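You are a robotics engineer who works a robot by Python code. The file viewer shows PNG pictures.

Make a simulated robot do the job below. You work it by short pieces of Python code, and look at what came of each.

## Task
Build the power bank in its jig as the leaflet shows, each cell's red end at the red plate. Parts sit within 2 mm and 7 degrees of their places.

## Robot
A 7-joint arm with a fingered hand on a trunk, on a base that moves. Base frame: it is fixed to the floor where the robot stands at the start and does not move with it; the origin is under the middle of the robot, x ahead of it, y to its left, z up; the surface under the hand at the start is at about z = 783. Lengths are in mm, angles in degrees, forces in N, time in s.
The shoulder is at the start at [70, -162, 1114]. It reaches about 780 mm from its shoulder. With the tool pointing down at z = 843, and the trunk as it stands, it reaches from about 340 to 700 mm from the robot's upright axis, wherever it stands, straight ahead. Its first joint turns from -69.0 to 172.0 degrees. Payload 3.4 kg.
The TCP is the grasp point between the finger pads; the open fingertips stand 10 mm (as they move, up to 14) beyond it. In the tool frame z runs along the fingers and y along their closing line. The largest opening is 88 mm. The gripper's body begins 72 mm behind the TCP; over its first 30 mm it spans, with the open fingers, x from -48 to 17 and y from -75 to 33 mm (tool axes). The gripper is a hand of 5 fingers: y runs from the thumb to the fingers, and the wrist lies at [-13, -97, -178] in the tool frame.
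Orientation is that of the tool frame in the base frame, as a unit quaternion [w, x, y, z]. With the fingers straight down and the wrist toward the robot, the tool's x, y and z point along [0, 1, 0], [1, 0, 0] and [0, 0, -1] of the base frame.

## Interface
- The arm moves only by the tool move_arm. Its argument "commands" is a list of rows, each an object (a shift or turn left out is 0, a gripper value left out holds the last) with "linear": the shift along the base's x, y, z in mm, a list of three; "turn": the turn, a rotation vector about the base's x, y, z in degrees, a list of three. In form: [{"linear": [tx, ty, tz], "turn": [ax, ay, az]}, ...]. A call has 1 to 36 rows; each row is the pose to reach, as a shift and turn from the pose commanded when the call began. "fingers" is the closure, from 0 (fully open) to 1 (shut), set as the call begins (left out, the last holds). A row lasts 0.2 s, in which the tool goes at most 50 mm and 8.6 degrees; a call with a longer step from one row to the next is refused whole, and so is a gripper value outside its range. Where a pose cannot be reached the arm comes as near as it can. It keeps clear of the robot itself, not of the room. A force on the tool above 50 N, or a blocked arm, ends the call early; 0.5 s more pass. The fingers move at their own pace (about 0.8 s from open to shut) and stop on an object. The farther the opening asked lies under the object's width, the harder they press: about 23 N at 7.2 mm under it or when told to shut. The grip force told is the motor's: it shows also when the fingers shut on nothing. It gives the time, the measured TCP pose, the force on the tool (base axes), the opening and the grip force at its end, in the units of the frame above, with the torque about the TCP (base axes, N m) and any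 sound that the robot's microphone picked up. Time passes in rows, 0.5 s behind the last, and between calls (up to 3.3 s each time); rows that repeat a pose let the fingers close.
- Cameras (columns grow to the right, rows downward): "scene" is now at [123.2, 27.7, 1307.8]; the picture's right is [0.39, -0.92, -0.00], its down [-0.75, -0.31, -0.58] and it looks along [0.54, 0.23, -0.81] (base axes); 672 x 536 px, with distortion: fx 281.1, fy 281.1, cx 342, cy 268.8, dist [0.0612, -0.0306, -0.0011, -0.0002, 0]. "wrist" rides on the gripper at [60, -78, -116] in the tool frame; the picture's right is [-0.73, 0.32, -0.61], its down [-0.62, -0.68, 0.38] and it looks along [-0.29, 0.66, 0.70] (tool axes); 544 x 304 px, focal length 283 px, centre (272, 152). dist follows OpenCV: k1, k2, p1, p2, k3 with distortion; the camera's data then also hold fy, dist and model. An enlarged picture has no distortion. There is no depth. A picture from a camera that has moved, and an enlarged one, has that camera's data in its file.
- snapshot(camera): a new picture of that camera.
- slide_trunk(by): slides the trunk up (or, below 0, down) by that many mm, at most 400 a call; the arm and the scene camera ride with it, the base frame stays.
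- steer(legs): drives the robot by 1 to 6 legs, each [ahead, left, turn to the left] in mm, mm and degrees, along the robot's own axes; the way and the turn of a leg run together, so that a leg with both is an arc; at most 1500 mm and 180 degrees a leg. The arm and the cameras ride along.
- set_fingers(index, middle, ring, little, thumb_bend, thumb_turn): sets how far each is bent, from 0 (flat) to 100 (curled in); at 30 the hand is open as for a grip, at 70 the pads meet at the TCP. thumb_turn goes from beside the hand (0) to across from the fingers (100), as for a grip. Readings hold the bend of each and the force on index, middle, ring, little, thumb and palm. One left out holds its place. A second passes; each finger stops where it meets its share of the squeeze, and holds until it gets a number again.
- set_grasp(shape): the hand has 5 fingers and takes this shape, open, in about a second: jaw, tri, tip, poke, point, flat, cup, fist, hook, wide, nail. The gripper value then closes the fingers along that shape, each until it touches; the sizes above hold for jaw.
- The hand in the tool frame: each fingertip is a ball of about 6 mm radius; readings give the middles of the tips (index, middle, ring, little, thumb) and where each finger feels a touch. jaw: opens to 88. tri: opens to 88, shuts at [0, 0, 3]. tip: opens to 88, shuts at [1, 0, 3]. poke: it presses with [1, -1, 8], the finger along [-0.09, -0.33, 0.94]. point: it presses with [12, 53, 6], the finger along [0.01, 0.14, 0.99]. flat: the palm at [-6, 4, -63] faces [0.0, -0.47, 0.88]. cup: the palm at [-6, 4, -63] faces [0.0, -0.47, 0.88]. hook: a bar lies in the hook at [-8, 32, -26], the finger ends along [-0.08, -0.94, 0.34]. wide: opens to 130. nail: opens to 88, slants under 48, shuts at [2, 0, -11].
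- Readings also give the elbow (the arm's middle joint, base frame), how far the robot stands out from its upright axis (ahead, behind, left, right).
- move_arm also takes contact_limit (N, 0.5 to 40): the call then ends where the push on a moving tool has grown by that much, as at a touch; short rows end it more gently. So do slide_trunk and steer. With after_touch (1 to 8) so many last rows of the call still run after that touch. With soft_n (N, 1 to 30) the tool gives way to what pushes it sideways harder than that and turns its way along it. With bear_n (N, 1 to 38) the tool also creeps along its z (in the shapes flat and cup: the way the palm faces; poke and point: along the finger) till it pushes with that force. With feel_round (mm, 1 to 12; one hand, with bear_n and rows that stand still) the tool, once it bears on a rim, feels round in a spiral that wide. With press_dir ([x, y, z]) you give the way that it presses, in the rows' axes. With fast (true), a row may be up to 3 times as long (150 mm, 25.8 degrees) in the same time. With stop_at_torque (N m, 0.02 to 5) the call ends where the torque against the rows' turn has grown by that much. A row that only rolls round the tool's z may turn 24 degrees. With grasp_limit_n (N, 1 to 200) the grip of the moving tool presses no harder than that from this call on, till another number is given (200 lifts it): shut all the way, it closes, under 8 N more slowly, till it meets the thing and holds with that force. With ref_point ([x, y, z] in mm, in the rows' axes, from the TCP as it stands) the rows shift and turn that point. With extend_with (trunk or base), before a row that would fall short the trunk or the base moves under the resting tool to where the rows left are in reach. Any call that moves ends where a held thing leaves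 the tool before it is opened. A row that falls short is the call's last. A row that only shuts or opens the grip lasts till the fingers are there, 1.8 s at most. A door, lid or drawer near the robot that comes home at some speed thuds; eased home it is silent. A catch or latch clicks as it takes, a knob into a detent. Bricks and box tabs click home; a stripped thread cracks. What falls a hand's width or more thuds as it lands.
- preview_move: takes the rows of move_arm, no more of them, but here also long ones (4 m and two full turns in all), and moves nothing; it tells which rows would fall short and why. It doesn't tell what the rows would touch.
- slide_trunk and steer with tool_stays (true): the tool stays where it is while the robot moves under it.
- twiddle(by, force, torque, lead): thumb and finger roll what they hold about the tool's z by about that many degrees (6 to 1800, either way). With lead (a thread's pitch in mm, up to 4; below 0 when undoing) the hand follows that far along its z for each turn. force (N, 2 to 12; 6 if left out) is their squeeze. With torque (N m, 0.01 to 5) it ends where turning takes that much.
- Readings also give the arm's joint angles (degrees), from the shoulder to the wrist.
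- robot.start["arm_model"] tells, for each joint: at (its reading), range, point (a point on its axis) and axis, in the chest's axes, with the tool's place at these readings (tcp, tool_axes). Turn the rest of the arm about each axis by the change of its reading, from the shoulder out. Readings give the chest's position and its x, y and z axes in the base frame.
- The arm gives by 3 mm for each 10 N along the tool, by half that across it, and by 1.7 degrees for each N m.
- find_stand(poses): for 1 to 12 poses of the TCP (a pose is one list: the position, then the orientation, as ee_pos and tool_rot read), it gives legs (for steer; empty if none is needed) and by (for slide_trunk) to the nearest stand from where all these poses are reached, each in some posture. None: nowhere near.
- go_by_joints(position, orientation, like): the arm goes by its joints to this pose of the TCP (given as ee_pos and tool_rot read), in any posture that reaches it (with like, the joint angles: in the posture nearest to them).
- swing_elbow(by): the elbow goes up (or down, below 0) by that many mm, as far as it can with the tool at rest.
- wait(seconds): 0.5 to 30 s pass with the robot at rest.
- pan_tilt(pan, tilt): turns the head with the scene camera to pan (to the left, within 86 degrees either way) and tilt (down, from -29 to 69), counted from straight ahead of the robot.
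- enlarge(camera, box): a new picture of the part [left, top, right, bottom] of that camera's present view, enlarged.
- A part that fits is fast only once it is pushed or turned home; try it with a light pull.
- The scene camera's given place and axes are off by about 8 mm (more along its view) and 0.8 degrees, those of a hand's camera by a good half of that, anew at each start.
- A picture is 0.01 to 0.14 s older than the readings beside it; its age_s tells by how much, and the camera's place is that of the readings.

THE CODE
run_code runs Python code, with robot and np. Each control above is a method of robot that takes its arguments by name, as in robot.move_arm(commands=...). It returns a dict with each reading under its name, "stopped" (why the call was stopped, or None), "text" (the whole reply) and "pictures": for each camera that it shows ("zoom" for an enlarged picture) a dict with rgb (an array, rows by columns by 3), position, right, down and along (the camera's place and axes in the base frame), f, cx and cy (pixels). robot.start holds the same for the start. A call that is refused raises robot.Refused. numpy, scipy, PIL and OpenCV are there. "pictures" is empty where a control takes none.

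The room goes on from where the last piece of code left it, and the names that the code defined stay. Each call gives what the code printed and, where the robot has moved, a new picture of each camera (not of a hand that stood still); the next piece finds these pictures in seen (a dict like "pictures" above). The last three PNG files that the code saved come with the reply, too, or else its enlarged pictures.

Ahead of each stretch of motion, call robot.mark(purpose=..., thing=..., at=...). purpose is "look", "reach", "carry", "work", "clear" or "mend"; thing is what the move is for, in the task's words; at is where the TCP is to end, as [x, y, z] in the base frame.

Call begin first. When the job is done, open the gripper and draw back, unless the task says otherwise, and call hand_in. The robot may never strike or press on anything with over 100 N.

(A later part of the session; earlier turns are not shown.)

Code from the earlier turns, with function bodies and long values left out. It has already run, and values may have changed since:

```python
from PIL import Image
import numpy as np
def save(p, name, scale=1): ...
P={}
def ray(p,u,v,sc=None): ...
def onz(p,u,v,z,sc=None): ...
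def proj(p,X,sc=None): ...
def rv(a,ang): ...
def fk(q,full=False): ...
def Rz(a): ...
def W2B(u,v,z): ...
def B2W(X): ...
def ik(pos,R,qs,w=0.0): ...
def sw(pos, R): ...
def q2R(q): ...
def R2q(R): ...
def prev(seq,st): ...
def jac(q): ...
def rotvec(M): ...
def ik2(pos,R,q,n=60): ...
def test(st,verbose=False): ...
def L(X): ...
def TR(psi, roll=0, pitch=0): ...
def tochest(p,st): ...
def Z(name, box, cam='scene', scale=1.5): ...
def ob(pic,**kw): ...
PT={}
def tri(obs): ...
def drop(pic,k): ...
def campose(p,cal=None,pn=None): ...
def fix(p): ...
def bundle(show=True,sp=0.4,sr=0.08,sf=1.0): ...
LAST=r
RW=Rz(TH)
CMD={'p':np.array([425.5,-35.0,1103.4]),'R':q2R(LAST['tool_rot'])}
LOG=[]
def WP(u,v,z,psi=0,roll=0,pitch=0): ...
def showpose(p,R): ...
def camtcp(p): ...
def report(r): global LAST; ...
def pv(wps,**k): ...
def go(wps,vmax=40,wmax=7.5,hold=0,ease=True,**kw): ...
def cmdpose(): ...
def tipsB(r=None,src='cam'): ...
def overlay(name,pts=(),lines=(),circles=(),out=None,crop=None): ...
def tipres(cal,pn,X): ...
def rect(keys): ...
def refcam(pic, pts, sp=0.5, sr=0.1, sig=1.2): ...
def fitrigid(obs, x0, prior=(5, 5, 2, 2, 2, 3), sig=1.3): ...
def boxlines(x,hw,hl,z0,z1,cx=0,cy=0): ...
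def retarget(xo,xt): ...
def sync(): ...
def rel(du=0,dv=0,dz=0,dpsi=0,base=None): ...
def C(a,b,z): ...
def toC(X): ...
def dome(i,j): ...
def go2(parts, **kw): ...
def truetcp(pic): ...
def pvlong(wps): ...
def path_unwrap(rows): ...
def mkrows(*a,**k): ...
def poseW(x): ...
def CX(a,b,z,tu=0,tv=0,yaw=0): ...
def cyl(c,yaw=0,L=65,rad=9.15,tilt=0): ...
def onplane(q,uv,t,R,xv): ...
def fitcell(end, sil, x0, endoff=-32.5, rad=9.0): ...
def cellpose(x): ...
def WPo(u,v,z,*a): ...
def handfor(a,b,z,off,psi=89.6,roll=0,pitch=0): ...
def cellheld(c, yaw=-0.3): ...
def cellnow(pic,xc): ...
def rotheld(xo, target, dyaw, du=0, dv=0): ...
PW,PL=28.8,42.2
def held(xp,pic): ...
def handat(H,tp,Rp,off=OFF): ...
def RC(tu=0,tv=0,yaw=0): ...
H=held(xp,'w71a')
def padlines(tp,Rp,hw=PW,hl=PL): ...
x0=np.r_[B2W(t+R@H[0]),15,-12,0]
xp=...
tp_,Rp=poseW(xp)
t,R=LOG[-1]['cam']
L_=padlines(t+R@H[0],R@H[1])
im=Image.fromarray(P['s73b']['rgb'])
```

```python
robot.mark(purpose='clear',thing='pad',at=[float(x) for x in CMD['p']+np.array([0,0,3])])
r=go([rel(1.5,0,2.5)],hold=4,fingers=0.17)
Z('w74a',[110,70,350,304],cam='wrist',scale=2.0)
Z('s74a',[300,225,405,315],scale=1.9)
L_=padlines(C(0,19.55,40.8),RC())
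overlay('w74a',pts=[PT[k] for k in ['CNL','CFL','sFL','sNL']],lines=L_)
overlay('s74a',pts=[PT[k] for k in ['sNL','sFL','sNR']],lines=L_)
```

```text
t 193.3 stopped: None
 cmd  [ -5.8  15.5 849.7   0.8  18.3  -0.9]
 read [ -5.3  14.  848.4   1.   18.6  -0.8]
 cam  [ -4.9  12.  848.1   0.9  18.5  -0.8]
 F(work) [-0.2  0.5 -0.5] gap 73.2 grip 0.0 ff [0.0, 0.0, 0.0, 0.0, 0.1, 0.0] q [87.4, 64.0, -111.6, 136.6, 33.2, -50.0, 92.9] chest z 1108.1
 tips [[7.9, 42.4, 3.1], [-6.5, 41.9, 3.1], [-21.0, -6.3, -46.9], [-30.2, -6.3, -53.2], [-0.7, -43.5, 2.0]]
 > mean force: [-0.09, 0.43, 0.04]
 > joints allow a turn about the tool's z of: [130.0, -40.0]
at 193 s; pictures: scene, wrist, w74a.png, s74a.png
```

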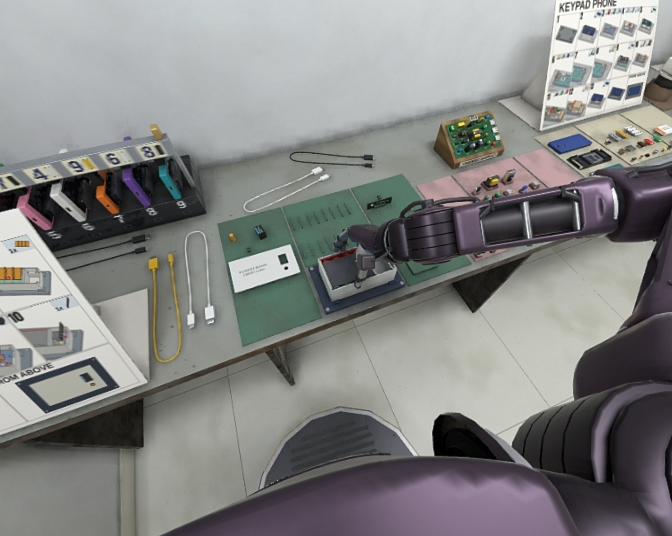

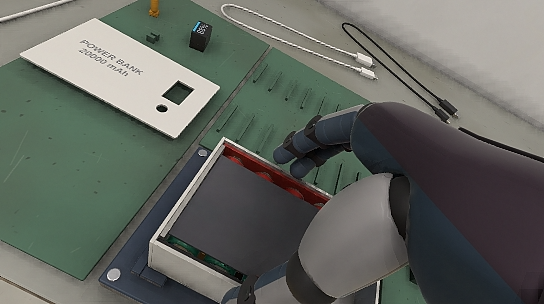

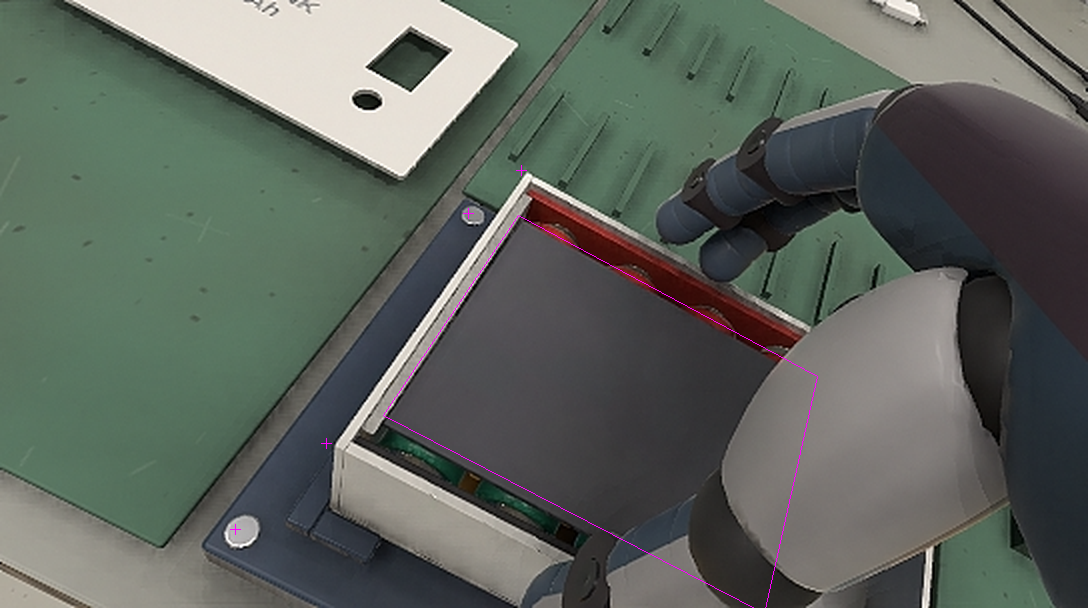

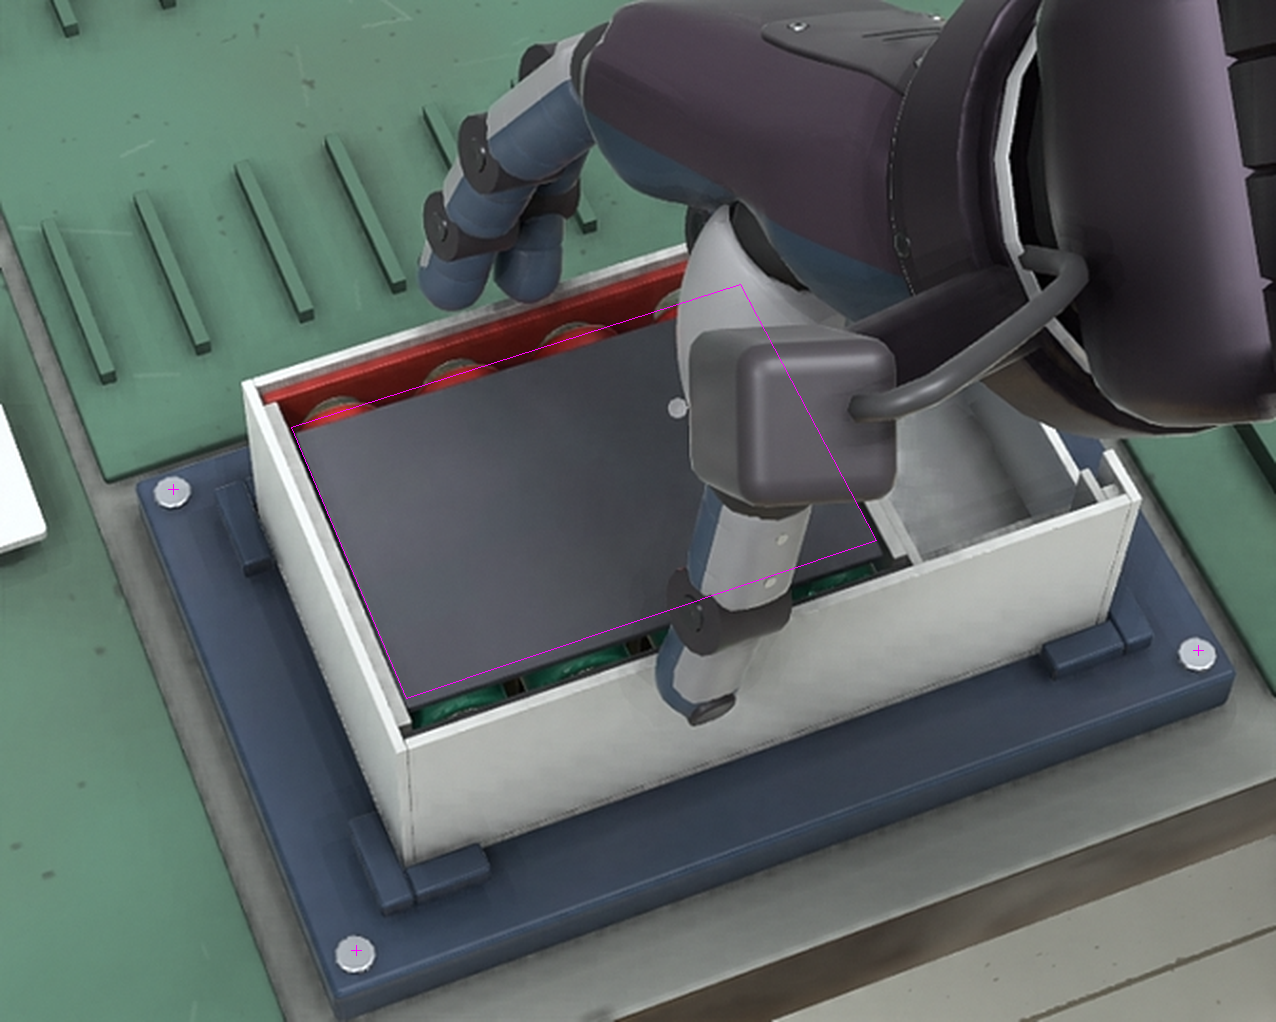

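```python
refcam('s74a',{'sFL':(172,492),'sNL':(355,954),'sNR':(1196,655),'CFL':(242,382)})
refcam('w74a',{'sFL':(472,216),'sNL':(242,532),'CFL':(527,172)})
xp=fitrigid([('w74a',(PW,PL,0),(521,220)),('w74a',(-PW,PL,0),(386,421)),('s74a',(PW,PL,0),(297,432)),('s74a',(-PW,PL,0),(408,704)),('s74a',(-PW,-PL,0),(882,552))],CX(0,19.55,41),prior=(3,3,2,1,1,3))
tp_,Rp=poseW(xp); print(toC(tp_))
for s in [(1,1),(1,-1),(-1,1),(-1,-1)]: print(s,toC(tp_+Rp@np.array([s[0]*PW,s[1]*PL,0])))
Z('w74b',[140,130,260,270],cam='wrist',scale=2.0)
Z('s74b',[312,250,362,292],scale=2)
overlay('s74b',lines=padlines(C(0,19.55,40.8),RC()))
overlay('w74b',lines=padlines(C(0,19.55,40.8),RC()))
```

```text
refcam ('scene', 110) [ 0.03 -0.07  0.14 -0.07 -0.01  0.04] before [ 1.  -2.7  1.7 -3.5  2.1 -4.4  1.1 -2.9] after [-0.3  0.3 -0.1 -0.3  0.5 -0.4 -0.1  0.3]
refcam ('wrist', 110) [ 0.04  0.88  0.1   0.11 -0.02  0.02] before [-3.2 -2.2 -7.  -2.2 -5.  -1.5] after [ 0.7 -0.5 -1.  -0.4 -0.6  0.4]
fit [ -2.63  13.67 832.88   0.64   0.65  -0.95] +- [0.3  0.12 0.5  0.47 0.44 0.22] res [ 2.3 -0.  -0.6  0.2 -1.1  0.5  0.3  0.4 -0.2 -0.2]
[-2.  19.3 42. ]
(1, 1) [27.2 61.2 42.1]
(1, -1) [ 26.4 -23.2  41.2]
(-1, 1) [-30.4  61.7  42.8]
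(-1, -1) [-31.2 -22.7  41.9]
at 193 s; pictures: s74b.png, w74b.png
```

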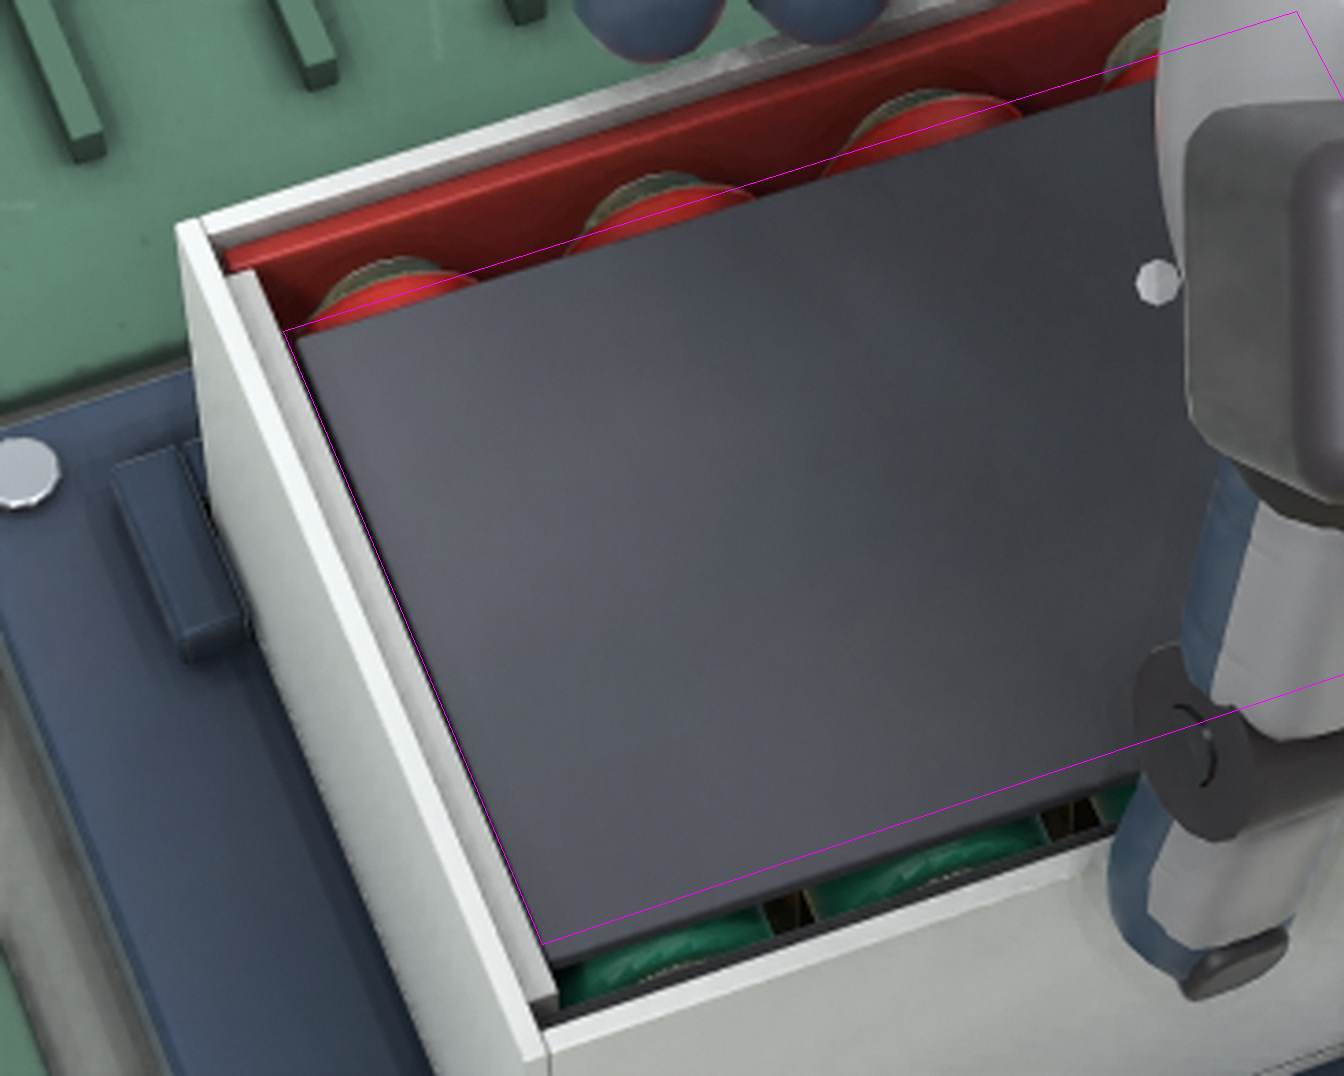

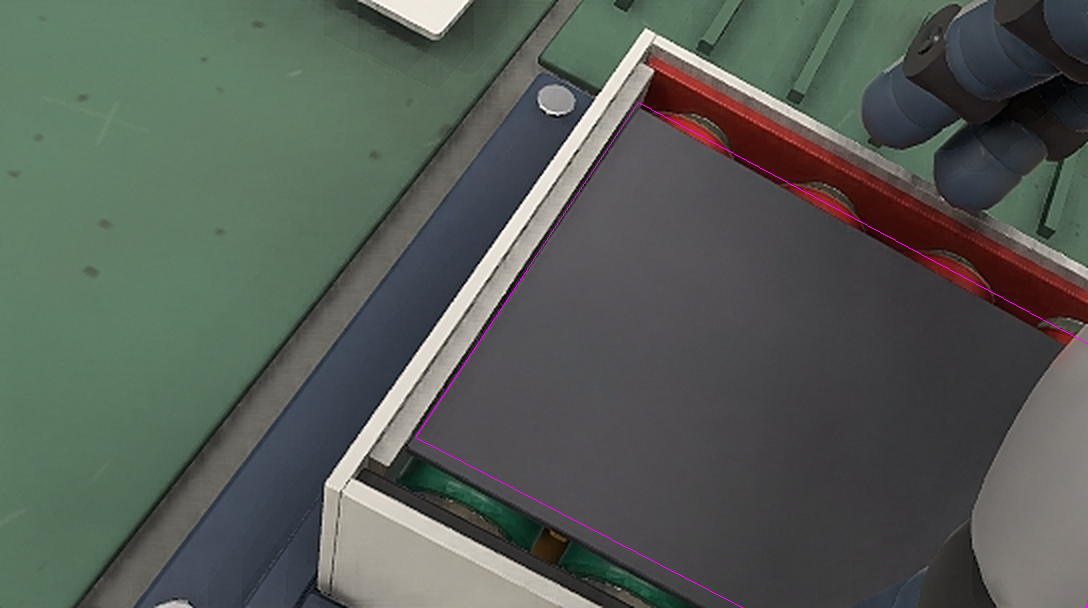

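```python
tgt=B2W(C(-2,19.5,50))
robot.mark(purpose='work',thing='pad',at=[float(x) for x in C(0,19.5,51)])
w1=WP(tgt[0]-0.5,tgt[1]+2.0,tgt[2]+8,0,2,1)
r=go([w1],fingers=0.68,wmax=5,hold=1)
r=go([rel(0,0,-11)],contact_limit=2.0); 
if r['stopped']: sync()
Z('s75a',[300,225,405,315],scale=1.9)
overlay('s75a',pts=[PT[k] for k in ['sNL','sFL','sNR']],lines=padlines(C(0,19.55,41.2),RC()))
```

```text
t 195.1 stopped: None
 cmd  [ -3.1  15.9 848.9   0.    2.    1. ]
 read [ -2.9  16.  848.1   0.    2.2   1.2]
 cam  [ -2.9  14.2 848.3   0.2   2.2   1.1]
 F(work) [-0.1 -0.2  0.1] gap 28.2 grip 0.1 ff [0.0, 0.1, 0.0, 0.0, 0.0, 0.1] q [90.8, 52.4, -111.7, 137.8, 37.2, -71.4, 92.5] chest z 1108.1
 tips [[7.7, 20.0, 2.7], [-7.0, 19.6, 2.7], [-21.0, -6.3, -46.9], [-30.2, -6.3, -53.2], [-0.1, -21.3, 3.2]]
 > joints allow a turn about the tool's z of: [90.0, -50.0]
t 196.1 stopped: stopped in row 1: the force on the tool changed by as much as was asked; the commanded pose now lies on the row's line, as far along as the tool got
 cmd  [ -3.1  15.9 837.9   0.    2.    1. ]
 read [ -1.3  16.2 843.5   0.    2.2   1.2]
 cam  [ -2.   14.4 843.7   0.1   2.1   1.1]
 F(work) [-0.5 -0.3  0.6] gap 27.8 grip 0.0 ff [0.1, 0.9, 0.0, 0.0, 0.0, 0.1] q [89.9, 52.4, -111.7, 137.5, 36.4, -71.2, 92.5] chest z 1108.0
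 tips [[7.7, 20.0, 2.7], [-7.0, 19.6, 2.7], [-21.0, -6.3, -46.9], [-30.2, -6.3, -53.2], [-0.1, -21.3, 3.2]]
 > touch: [-, [-11.3, 19.0, 9.4], -, -, -]
 > joints allow a turn about the tool's z of: [90.0, -50.0]
 > stopped in row 1: the force on the tool changed by as much as was asked; the commanded pose now lies on the row's line, as far along as the tool got
sync [ -3.1  15.9 837.9] -> [ -3.   15.9 844.4]
at 196 s; pictures: scene, wrist, s75a.png
```

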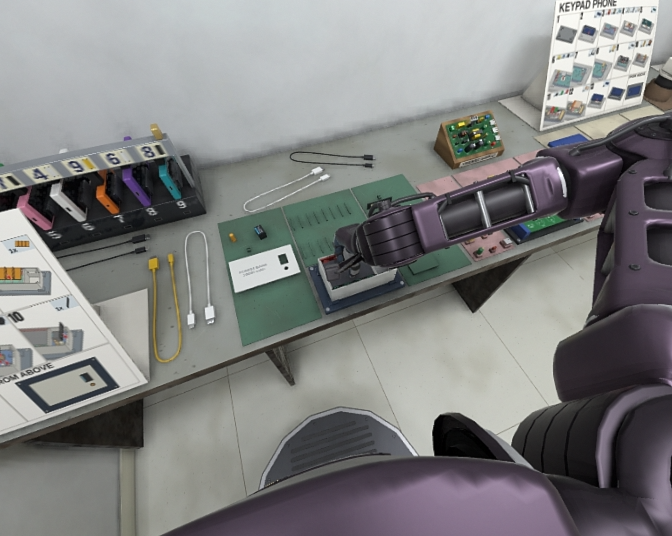

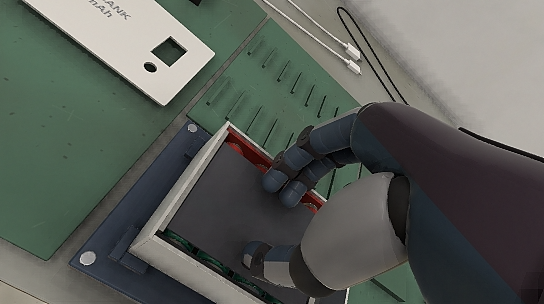

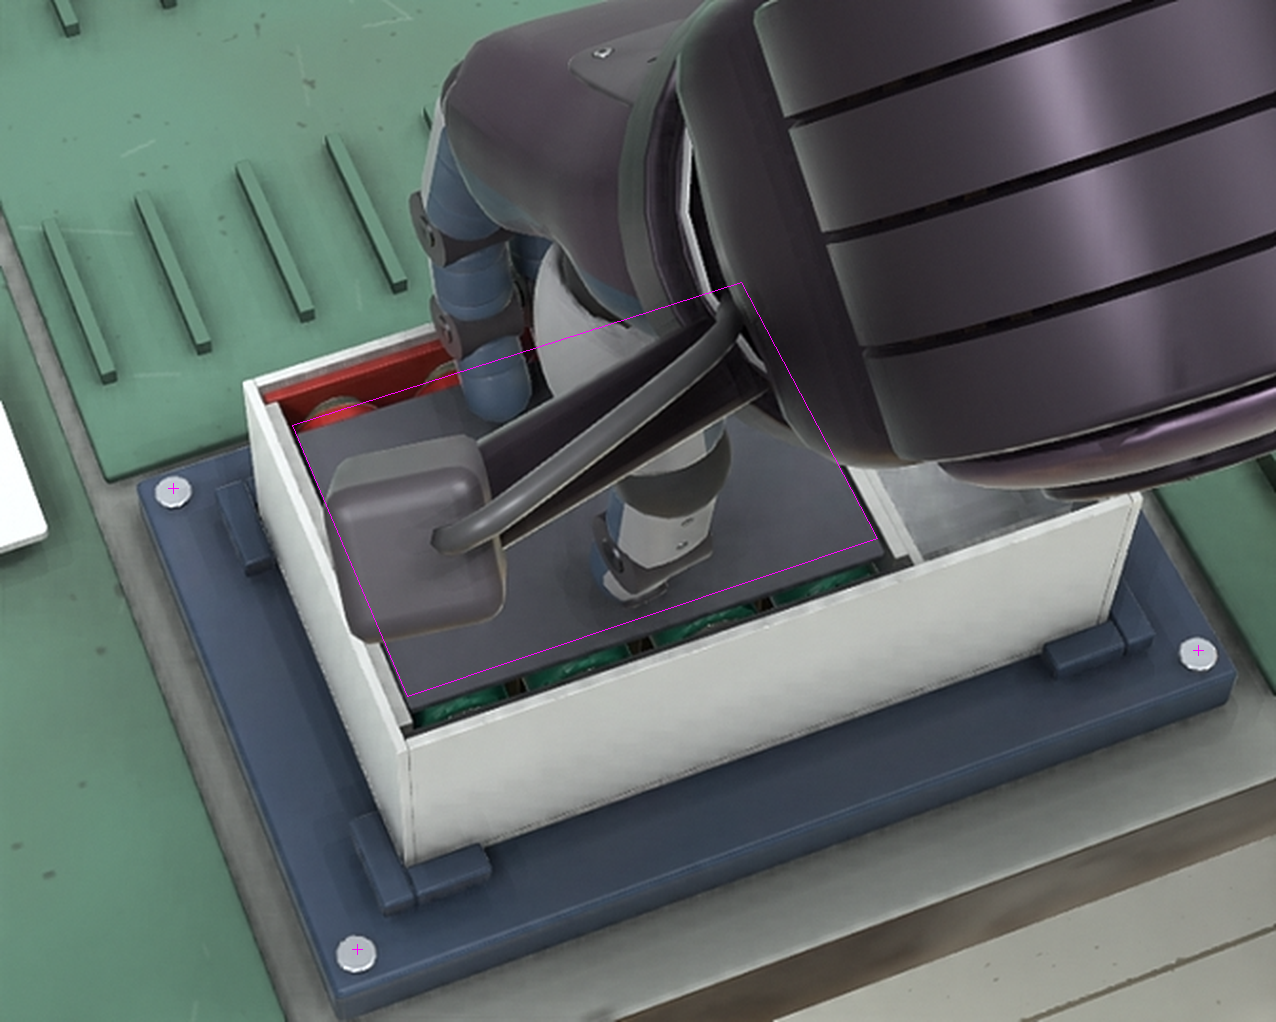

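```python
r=go([rel(0,0,-0.9),rel(2.3,0,-0.9)],vmax=1.2,ease=False,hold=1)
Z('s76a',[300,225,405,315],scale=1.9)
Z('w76a',[130,110,270,300],cam='wrist',scale=2.0)
overlay('s76a',pts=[PT[k] for k in ['sNL','sFL','sNR']],lines=padlines(C(0,19.55,42),RC()))
overlay('w76a',pts=[PT[k] for k in ['sFL','CFL','CNL']],lines=padlines(C(0,19.55,42),RC()))
```

```text
t 197.6 stopped: None
 cmd  [ -0.7  15.9 843.5   0.    2.    1. ]
 read [ -1.1  15.4 844.4  -0.    2.2   1. ]
 cam  [ -0.6  13.2 844.    0.1   2.2   1. ]
 F(work) [-0.2  0.   2.8] gap 27.7 grip 0.1 ff [0.1, 2.3, 0.0, 0.0, 0.0, 0.0] q [89.8, 52.3, -111.6, 137.1, 36.3, -71.0, 92.3] chest z 1108.1
 tips [[7.7, 20.0, 2.7], [-7.0, 19.6, 2.7], [-21.0, -6.3, -46.9], [-30.2, -6.3, -53.2], [0.0, -20.9, 3.4]]
 > touch: [-, [-10.6, 18.0, 9.6], -, -, -]
 > joints allow a turn about the tool's z of: [90.0, -50.0]
at 198 s; pictures: scene, wrist, s76a.png, w76a.png
```

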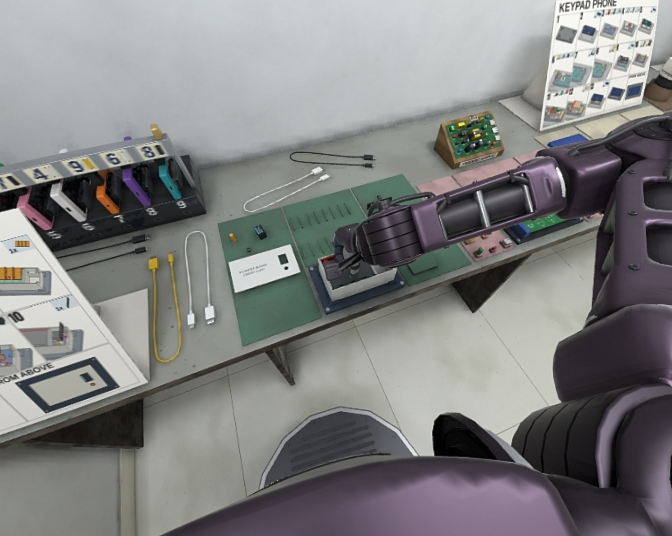

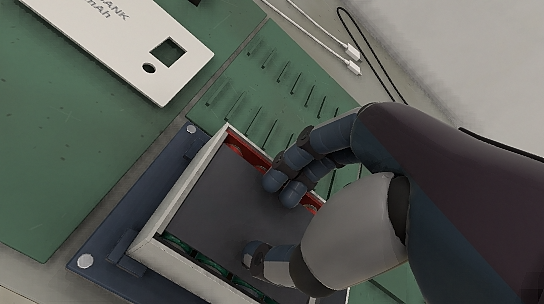

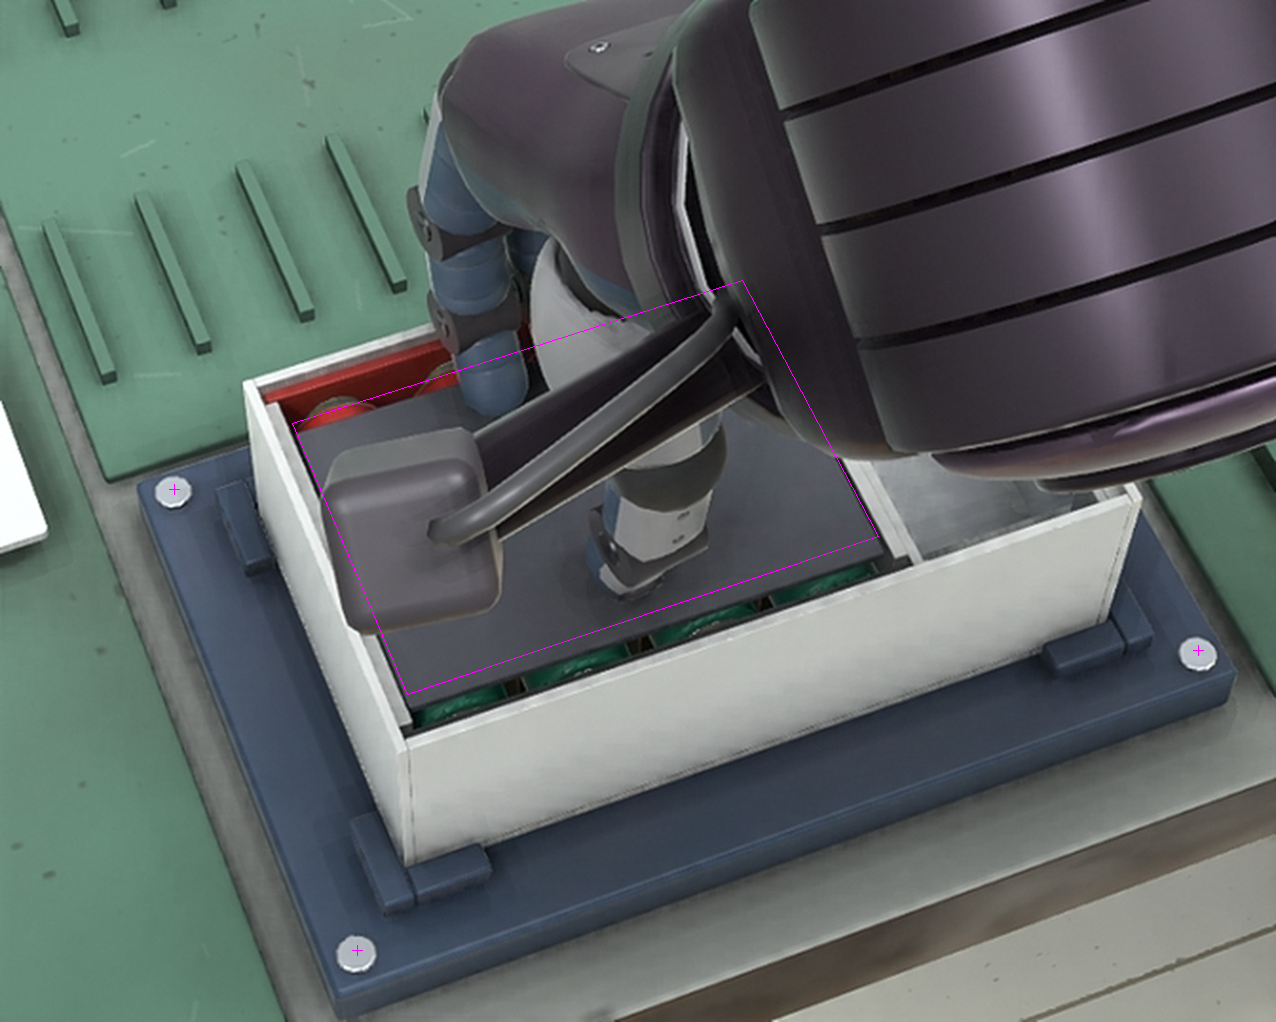

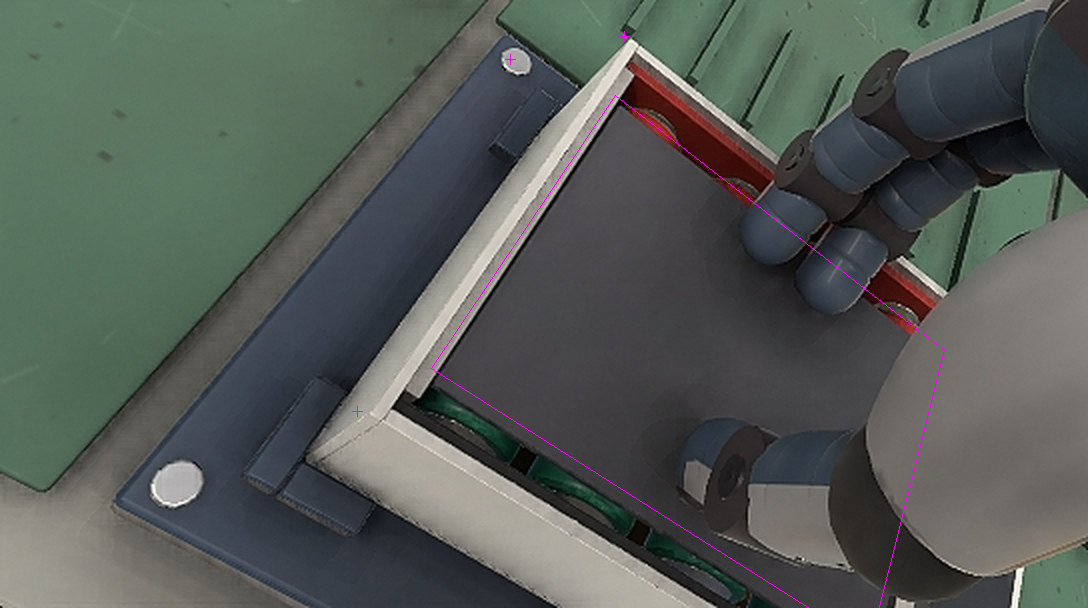

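```python
r=go([rel(2.5,0,0)],vmax=1.3,ease=False,hold=3)
print(RW.T@np.array(r['mean force']))
Z('s77a',[340,255,385,290],scale=1.5)
overlay('s77a',lines=padlines(C(0,19.55,42),RC()))
```

```text
t 198.8 stopped: None
 cmd  [  1.8  15.9 843.5   0.    2.    1. ]
 read [  0.7  14.9 844.1  -0.    2.2   1. ]
 cam  [  2.3  13.8 843.7   0.1   2.1   0.9]
 F(work) [-0.5 -0.5  3.6] gap 27.6 grip 0.2 ff [0.0, 3.4, 0.1, 0.0, 0.0, 0.0] q [89.8, 52.3, -111.5, 136.6, 36.5, -70.7, 92.0] chest z 1108.1
 tips [[7.7, 20.0, 2.7], [-7.6, 19.5, 3.3], [-21.0, -6.3, -46.9], [-30.2, -6.3, -53.2], [0.0, -20.9, 3.4]]
 > mean force: [-1.1, 0.02, 2.12]
 > touch: [-, [-11.1, 18.1, 8.5], -, -, -]
 > joints allow a turn about the tool's z of: [90.0, -50.0]
[-1.1 -0.3  2.1]
at 199 s; pictures: scene, wrist, s77a.png
```

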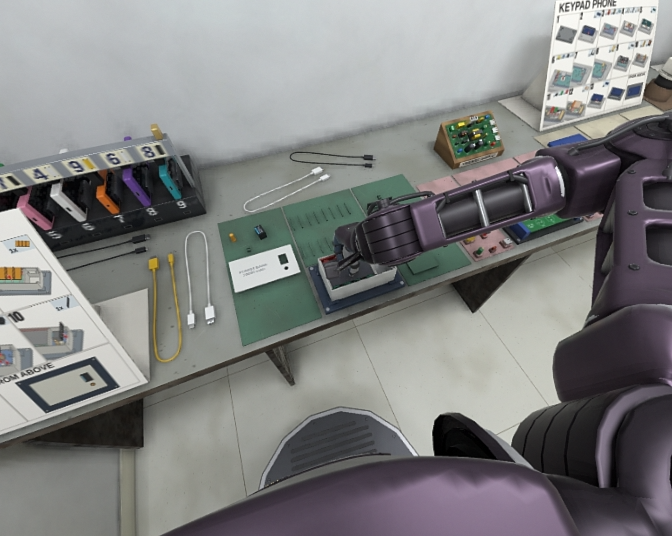

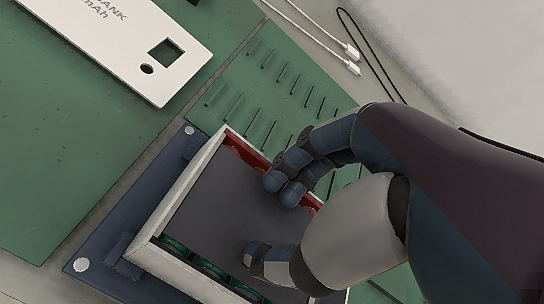

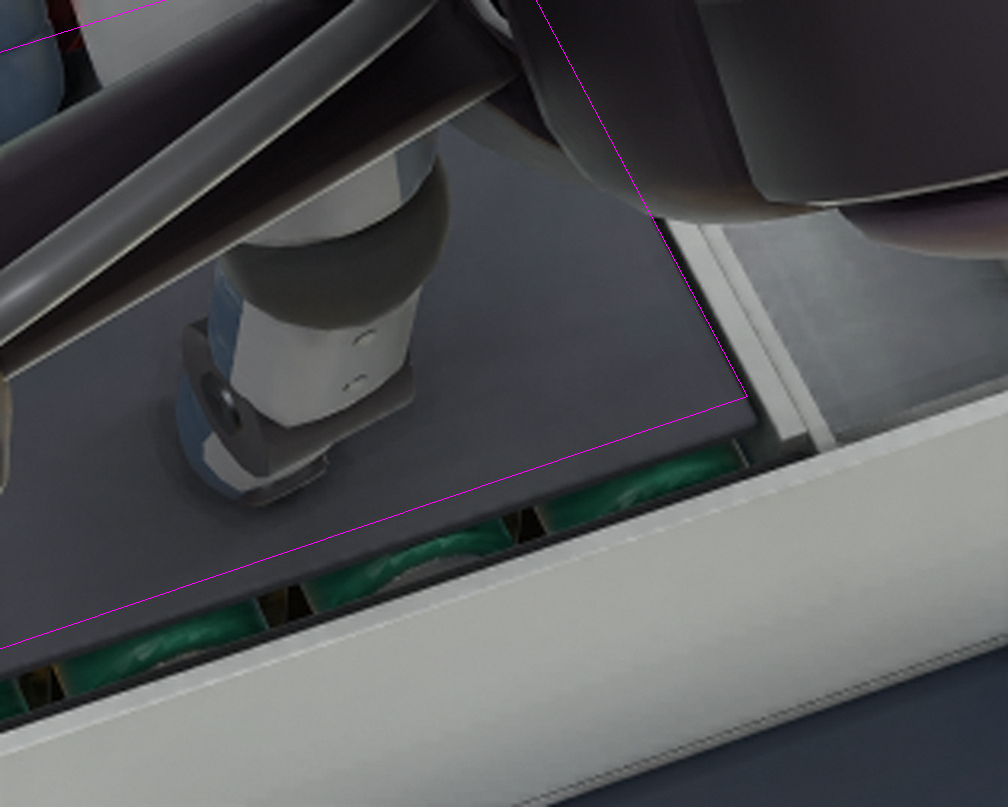

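```python
t,R=LOG[-1]['cam']
for tip in LAST['fingertips']: print(toC(t+R@np.array(tip)))
p0=B2W(CMD['p'])
w=[rel(-2,0,6),WP(p0[0]-45,p0[1]+0.3,p0[2]+6,-0.4,0,1),WP(p0[0]-53.8,p0[1]+0.3,p0[2]+3.5,-0.4,0,1)]
pv(w)
pvlong(w+[WP(p0[0]-53.8,p0[1]+0.3,p0[2]-2,-0.4,0,1)])
```

```text
[22.8 27.4 50. ]
[22.4 12.1 48.9]
[-2.4 -3.4 98.9]
[ -2.3 -12.8 104.9]
[-18.1  19.4  49.7]
2 rows: would fall short: row 2 (row 2: joint 4 at its end (1 is at the shoulder); short by 21.0 mm and 1.0 degrees; the last pose is in reach with the trunk moved by 50.0 mm; with extend_with the robot looks for a place from which the rows are in reach)
would fall short: row 2, 3, 4 (row 2: joint 4 at its end (1 is at the shoulder); short by 13.0 mm and 1.0 degrees; the last pose is in reach with the trunk moved by 50.0 mm; with extend_with the robot looks for a place from which the rows are in reach)
at 199 s; pictures: scene, wrist
```

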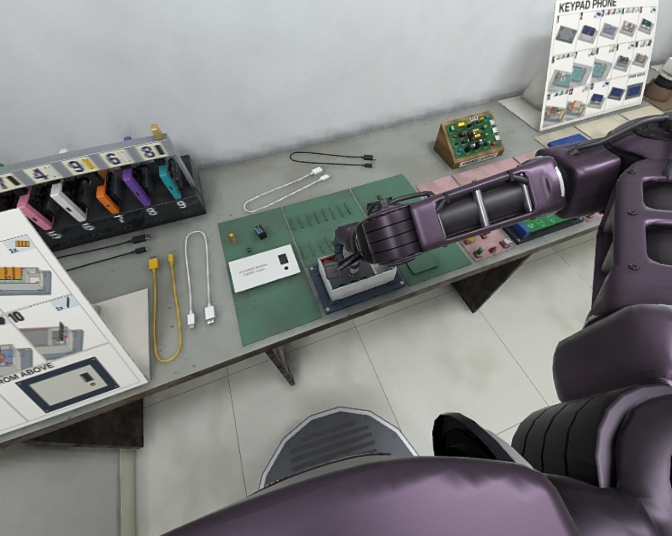

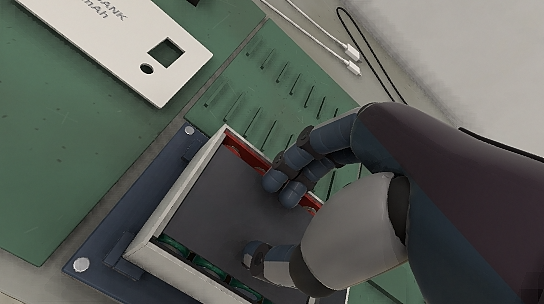

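```python
def attip(tip,a,b,z,psi,roll,pitch,off):
    R=RW@TR(psi,roll,pitch); return (C(a,b,z)-R@np.array(tip)+RW@np.array(off),R)
off=B2W(CMD['p'])-B2W(LOG[-1]['cam'][0]); print(off)
ft=[0,19.7,3.0]
for pit in (5,8,12):
    w=[rel(-2,0,6),attip(ft,-22,19.5,56,-0.4,0,pit,off),attip(ft,-31.4,19.5,53,-0.4,0,pit,off)]
    print(pit); pv(w); pvlong(w+[attip(ft,-31.4,19.5,46,-0.4,0,pit,off)])
```

```text
[-0.5  2.1 -0.2]
5
2 rows: would fall short: row 2 (row 2: joint 4 at its end (1 is at the shoulder); short by 12.0 mm and 0.0 degrees; the last pose is in reach with the trunk moved by 50.0 mm; with extend_with the robot looks for a place from which the rows are in reach)
would fall short: row 3, 4 (row 3: joint 4 at its end (1 is at the shoulder); short by 12.0 mm and 0.0 degrees; the last pose is in reach with the trunk moved by 50.0 mm; with extend_with the robot looks for a place from which the rows are in reach)
8
3 rows: every row is in reach
every row is in reach
12
4 rows: every row is in reach
every row is in reach
at 199 s; pictures: scene, wrist
```

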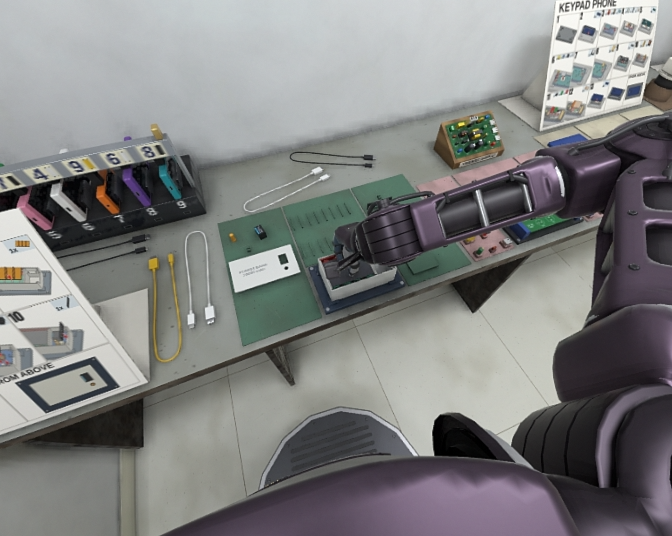

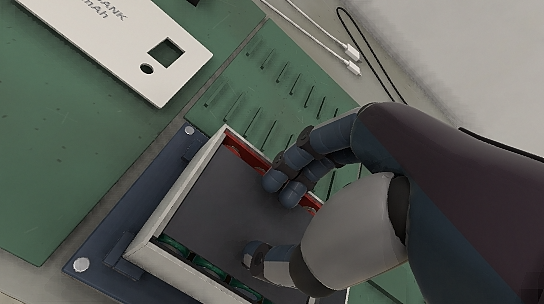

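```python
robot.mark(purpose='mend',thing='pad',at=[float(x) for x in attip(ft,-29,19.5,48,-0.4,0,10,off)[0]])
w=[rel(-2,0,6),attip(ft,-22,19.5,56,-0.4,0,10,off),attip(ft,-31.2,19.5,53,-0.4,0,10,off)]
r=go(w,vmax=25)
t,R=LOG[-1]['cam']
for tip in LAST['fingertips']: print(toC(t+R@np.array(tip)))
Z('w78a',[170,100,350,260],cam='wrist',scale=2.0)
overlay('w78a',pts=[PT[k] for k in ['sFL','CFL','CNL']],lines=padlines(C(-2,19.3,42),RC()),circles=[(t+R@np.array(LAST['fingertips'][i]),6) for i in (0,1)])
Z('s78a',[300,225,405,315],scale=1.9)
```

```text
t 200.1 stopped: None
 cmd  [-51.2  16.4 850.1  -0.4  -0.   10. ]
 read [-51.1  17.3 849.3  -0.2   0.5   9.9]
 cam  [-50.5  16.7 849.2  -0.1   0.5   9.7]
 F(work) [ 0.5 -0.1  0.6] gap 28.1 grip 0.0 ff [0.0, 0.0, 0.0, 0.0, 0.1, 0.1] q [98.7, 50.6, -119.0, 143.2, 46.6, -72.9, 96.2] chest z 1110.2
 tips [[7.7, 20.0, 2.7], [-7.3, 20.1, 3.7], [-21.0, -6.3, -46.9], [-30.2, -6.3, -53.2], [-0.8, -20.8, 3.2]]
 > joints allow a turn about the tool's z of: [100.0, -50.0]
[-30.7  29.7  52.3]
[-30.7  14.7  51.2]
[-48.1   0.5 105.4]
[-47.   -8.8 111.5]
[-70.9  21.   58.7]
at 200 s; pictures: scene, wrist, w78a.png, s78a.png
```

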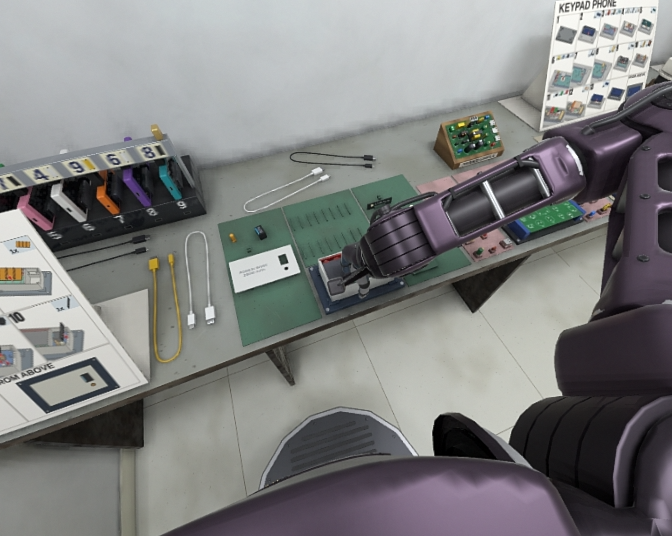

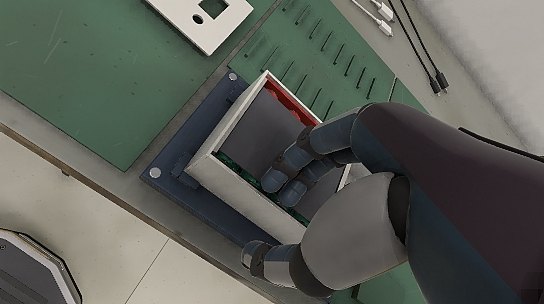

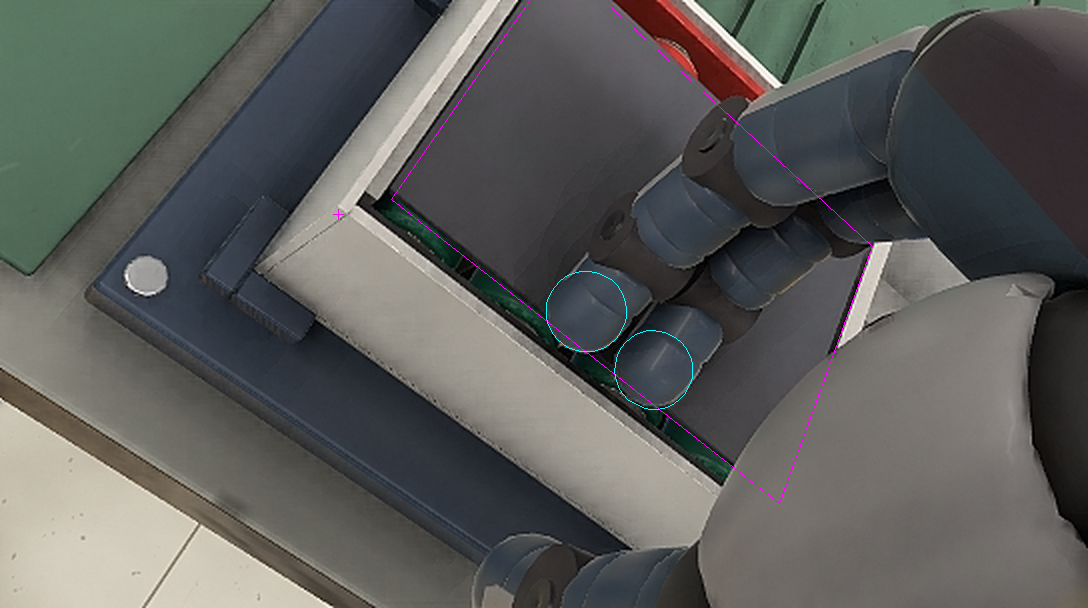

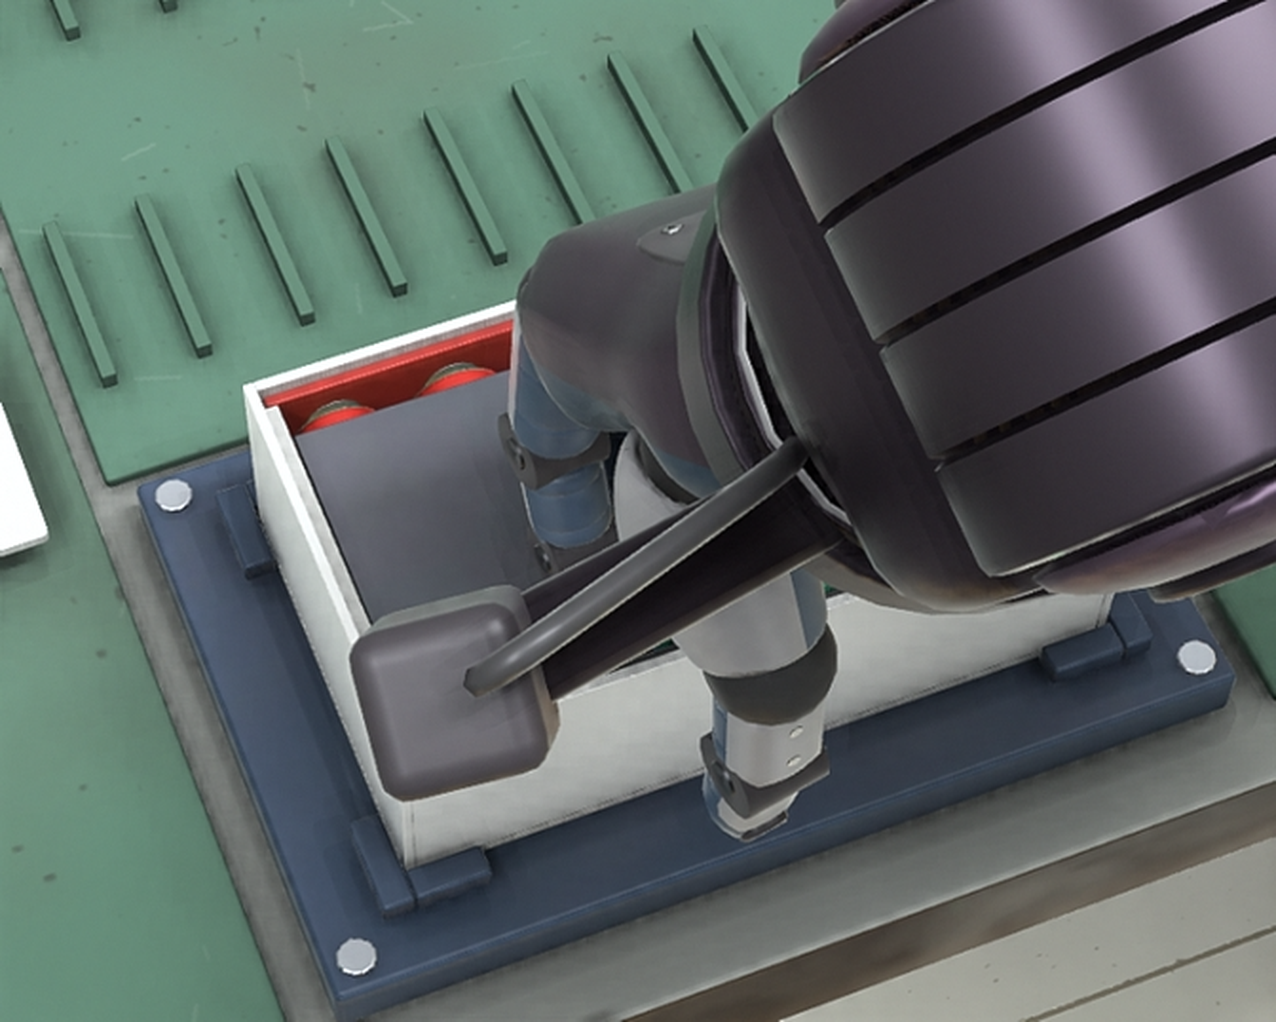

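```python
r=go([rel(0,0,-7)],contact_limit=2.0)
if r['stopped']: sync()
t,R=LOG[-1]['cam']
for tip in LAST['fingertips'][:2]: print(toC(t+R@np.array(tip)))
r=go([rel(0,0,-0.7),rel(2.8,0,-0.7)],vmax=1.4,ease=False,hold=2)
Z('s79a',[300,225,405,315],scale=1.9)
Z('w79a',[170,50,350,260],cam='wrist',scale=2.0)
overlay('s79a',pts=[PT[k] for k in ['sNL','sFL','sNR']],lines=padlines(C(0,19.55,42),RC()))
```

```text
t 201.1 stopped: stopped in row 1: the force on the tool changed by as much as was asked; the commanded pose now lies on the row's line, as far along as the tool got
 cmd  [-51.2  16.4 843.1  -0.4  -0.   10. ]
 read [-50.6  16.2 847.   -0.2   0.5   9.9]
 cam  [-50.5  16.2 846.8  -0.1   0.5   9.6]
 F(work) [0.4 0.3 1.7] gap 27.8 grip 0.1 ff [0.6, 0.0, 0.0, 0.1, 0.0, 0.0] q [98.0, 50.5, -118.9, 142.8, 46.1, -72.8, 96.1] chest z 1110.2
 tips [[7.7, 20.0, 2.7], [-7.3, 20.1, 3.7], [-21.0, -6.3, -46.9], [-30.2, -6.3, -53.2], [-0.8, -20.8, 3.2]]
 > touch: [[3.9, 21.8, 9.7], -, -, -, -]
 > joints allow a turn about the tool's z of: [100.0, -50.0]
 > stopped in row 1: the force on the tool changed by as much as was asked; the commanded pose now lies on the row's line, as far along as the tool got
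sync [-51.2  16.4 843.1] -> [-51.4  16.6 847.1]
[-30.7  29.2  49.9]
[-30.7  14.2  48.8]
t 202.1 stopped: None
 cmd  [-48.6  16.6 846.4  -0.4  -0.   10. ]
 read [-49.   17.2 845.6  -0.2   0.5   9.6]
 cam  [-49.   15.9 846.   -0.1   0.4   9.6]
 F(work) [-0.7  0.2  2.8] gap 26.3 grip 0.0 ff [2.4, 0.0, 0.0, 0.0, 0.1, 0.0] q [97.9, 50.4, -118.8, 142.5, 46.1, -72.6, 95.9] chest z 1110.3
 tips [[7.4, 19.3, 3.5], [-7.3, 20.1, 3.7], [-21.0, -6.3, -46.9], [-30.2, -6.3, -53.2], [-0.8, -20.8, 3.2]]
 > mean force: [-0.43, 0.1, 3.22]
 > touch: [[4.4, 19.5, 10.3], -, -, -, -]
 > joints allow a turn about the tool's z of: [100.0, -50.0]
at 202 s; pictures: scene, wrist, w79a.png, s79a.png
```

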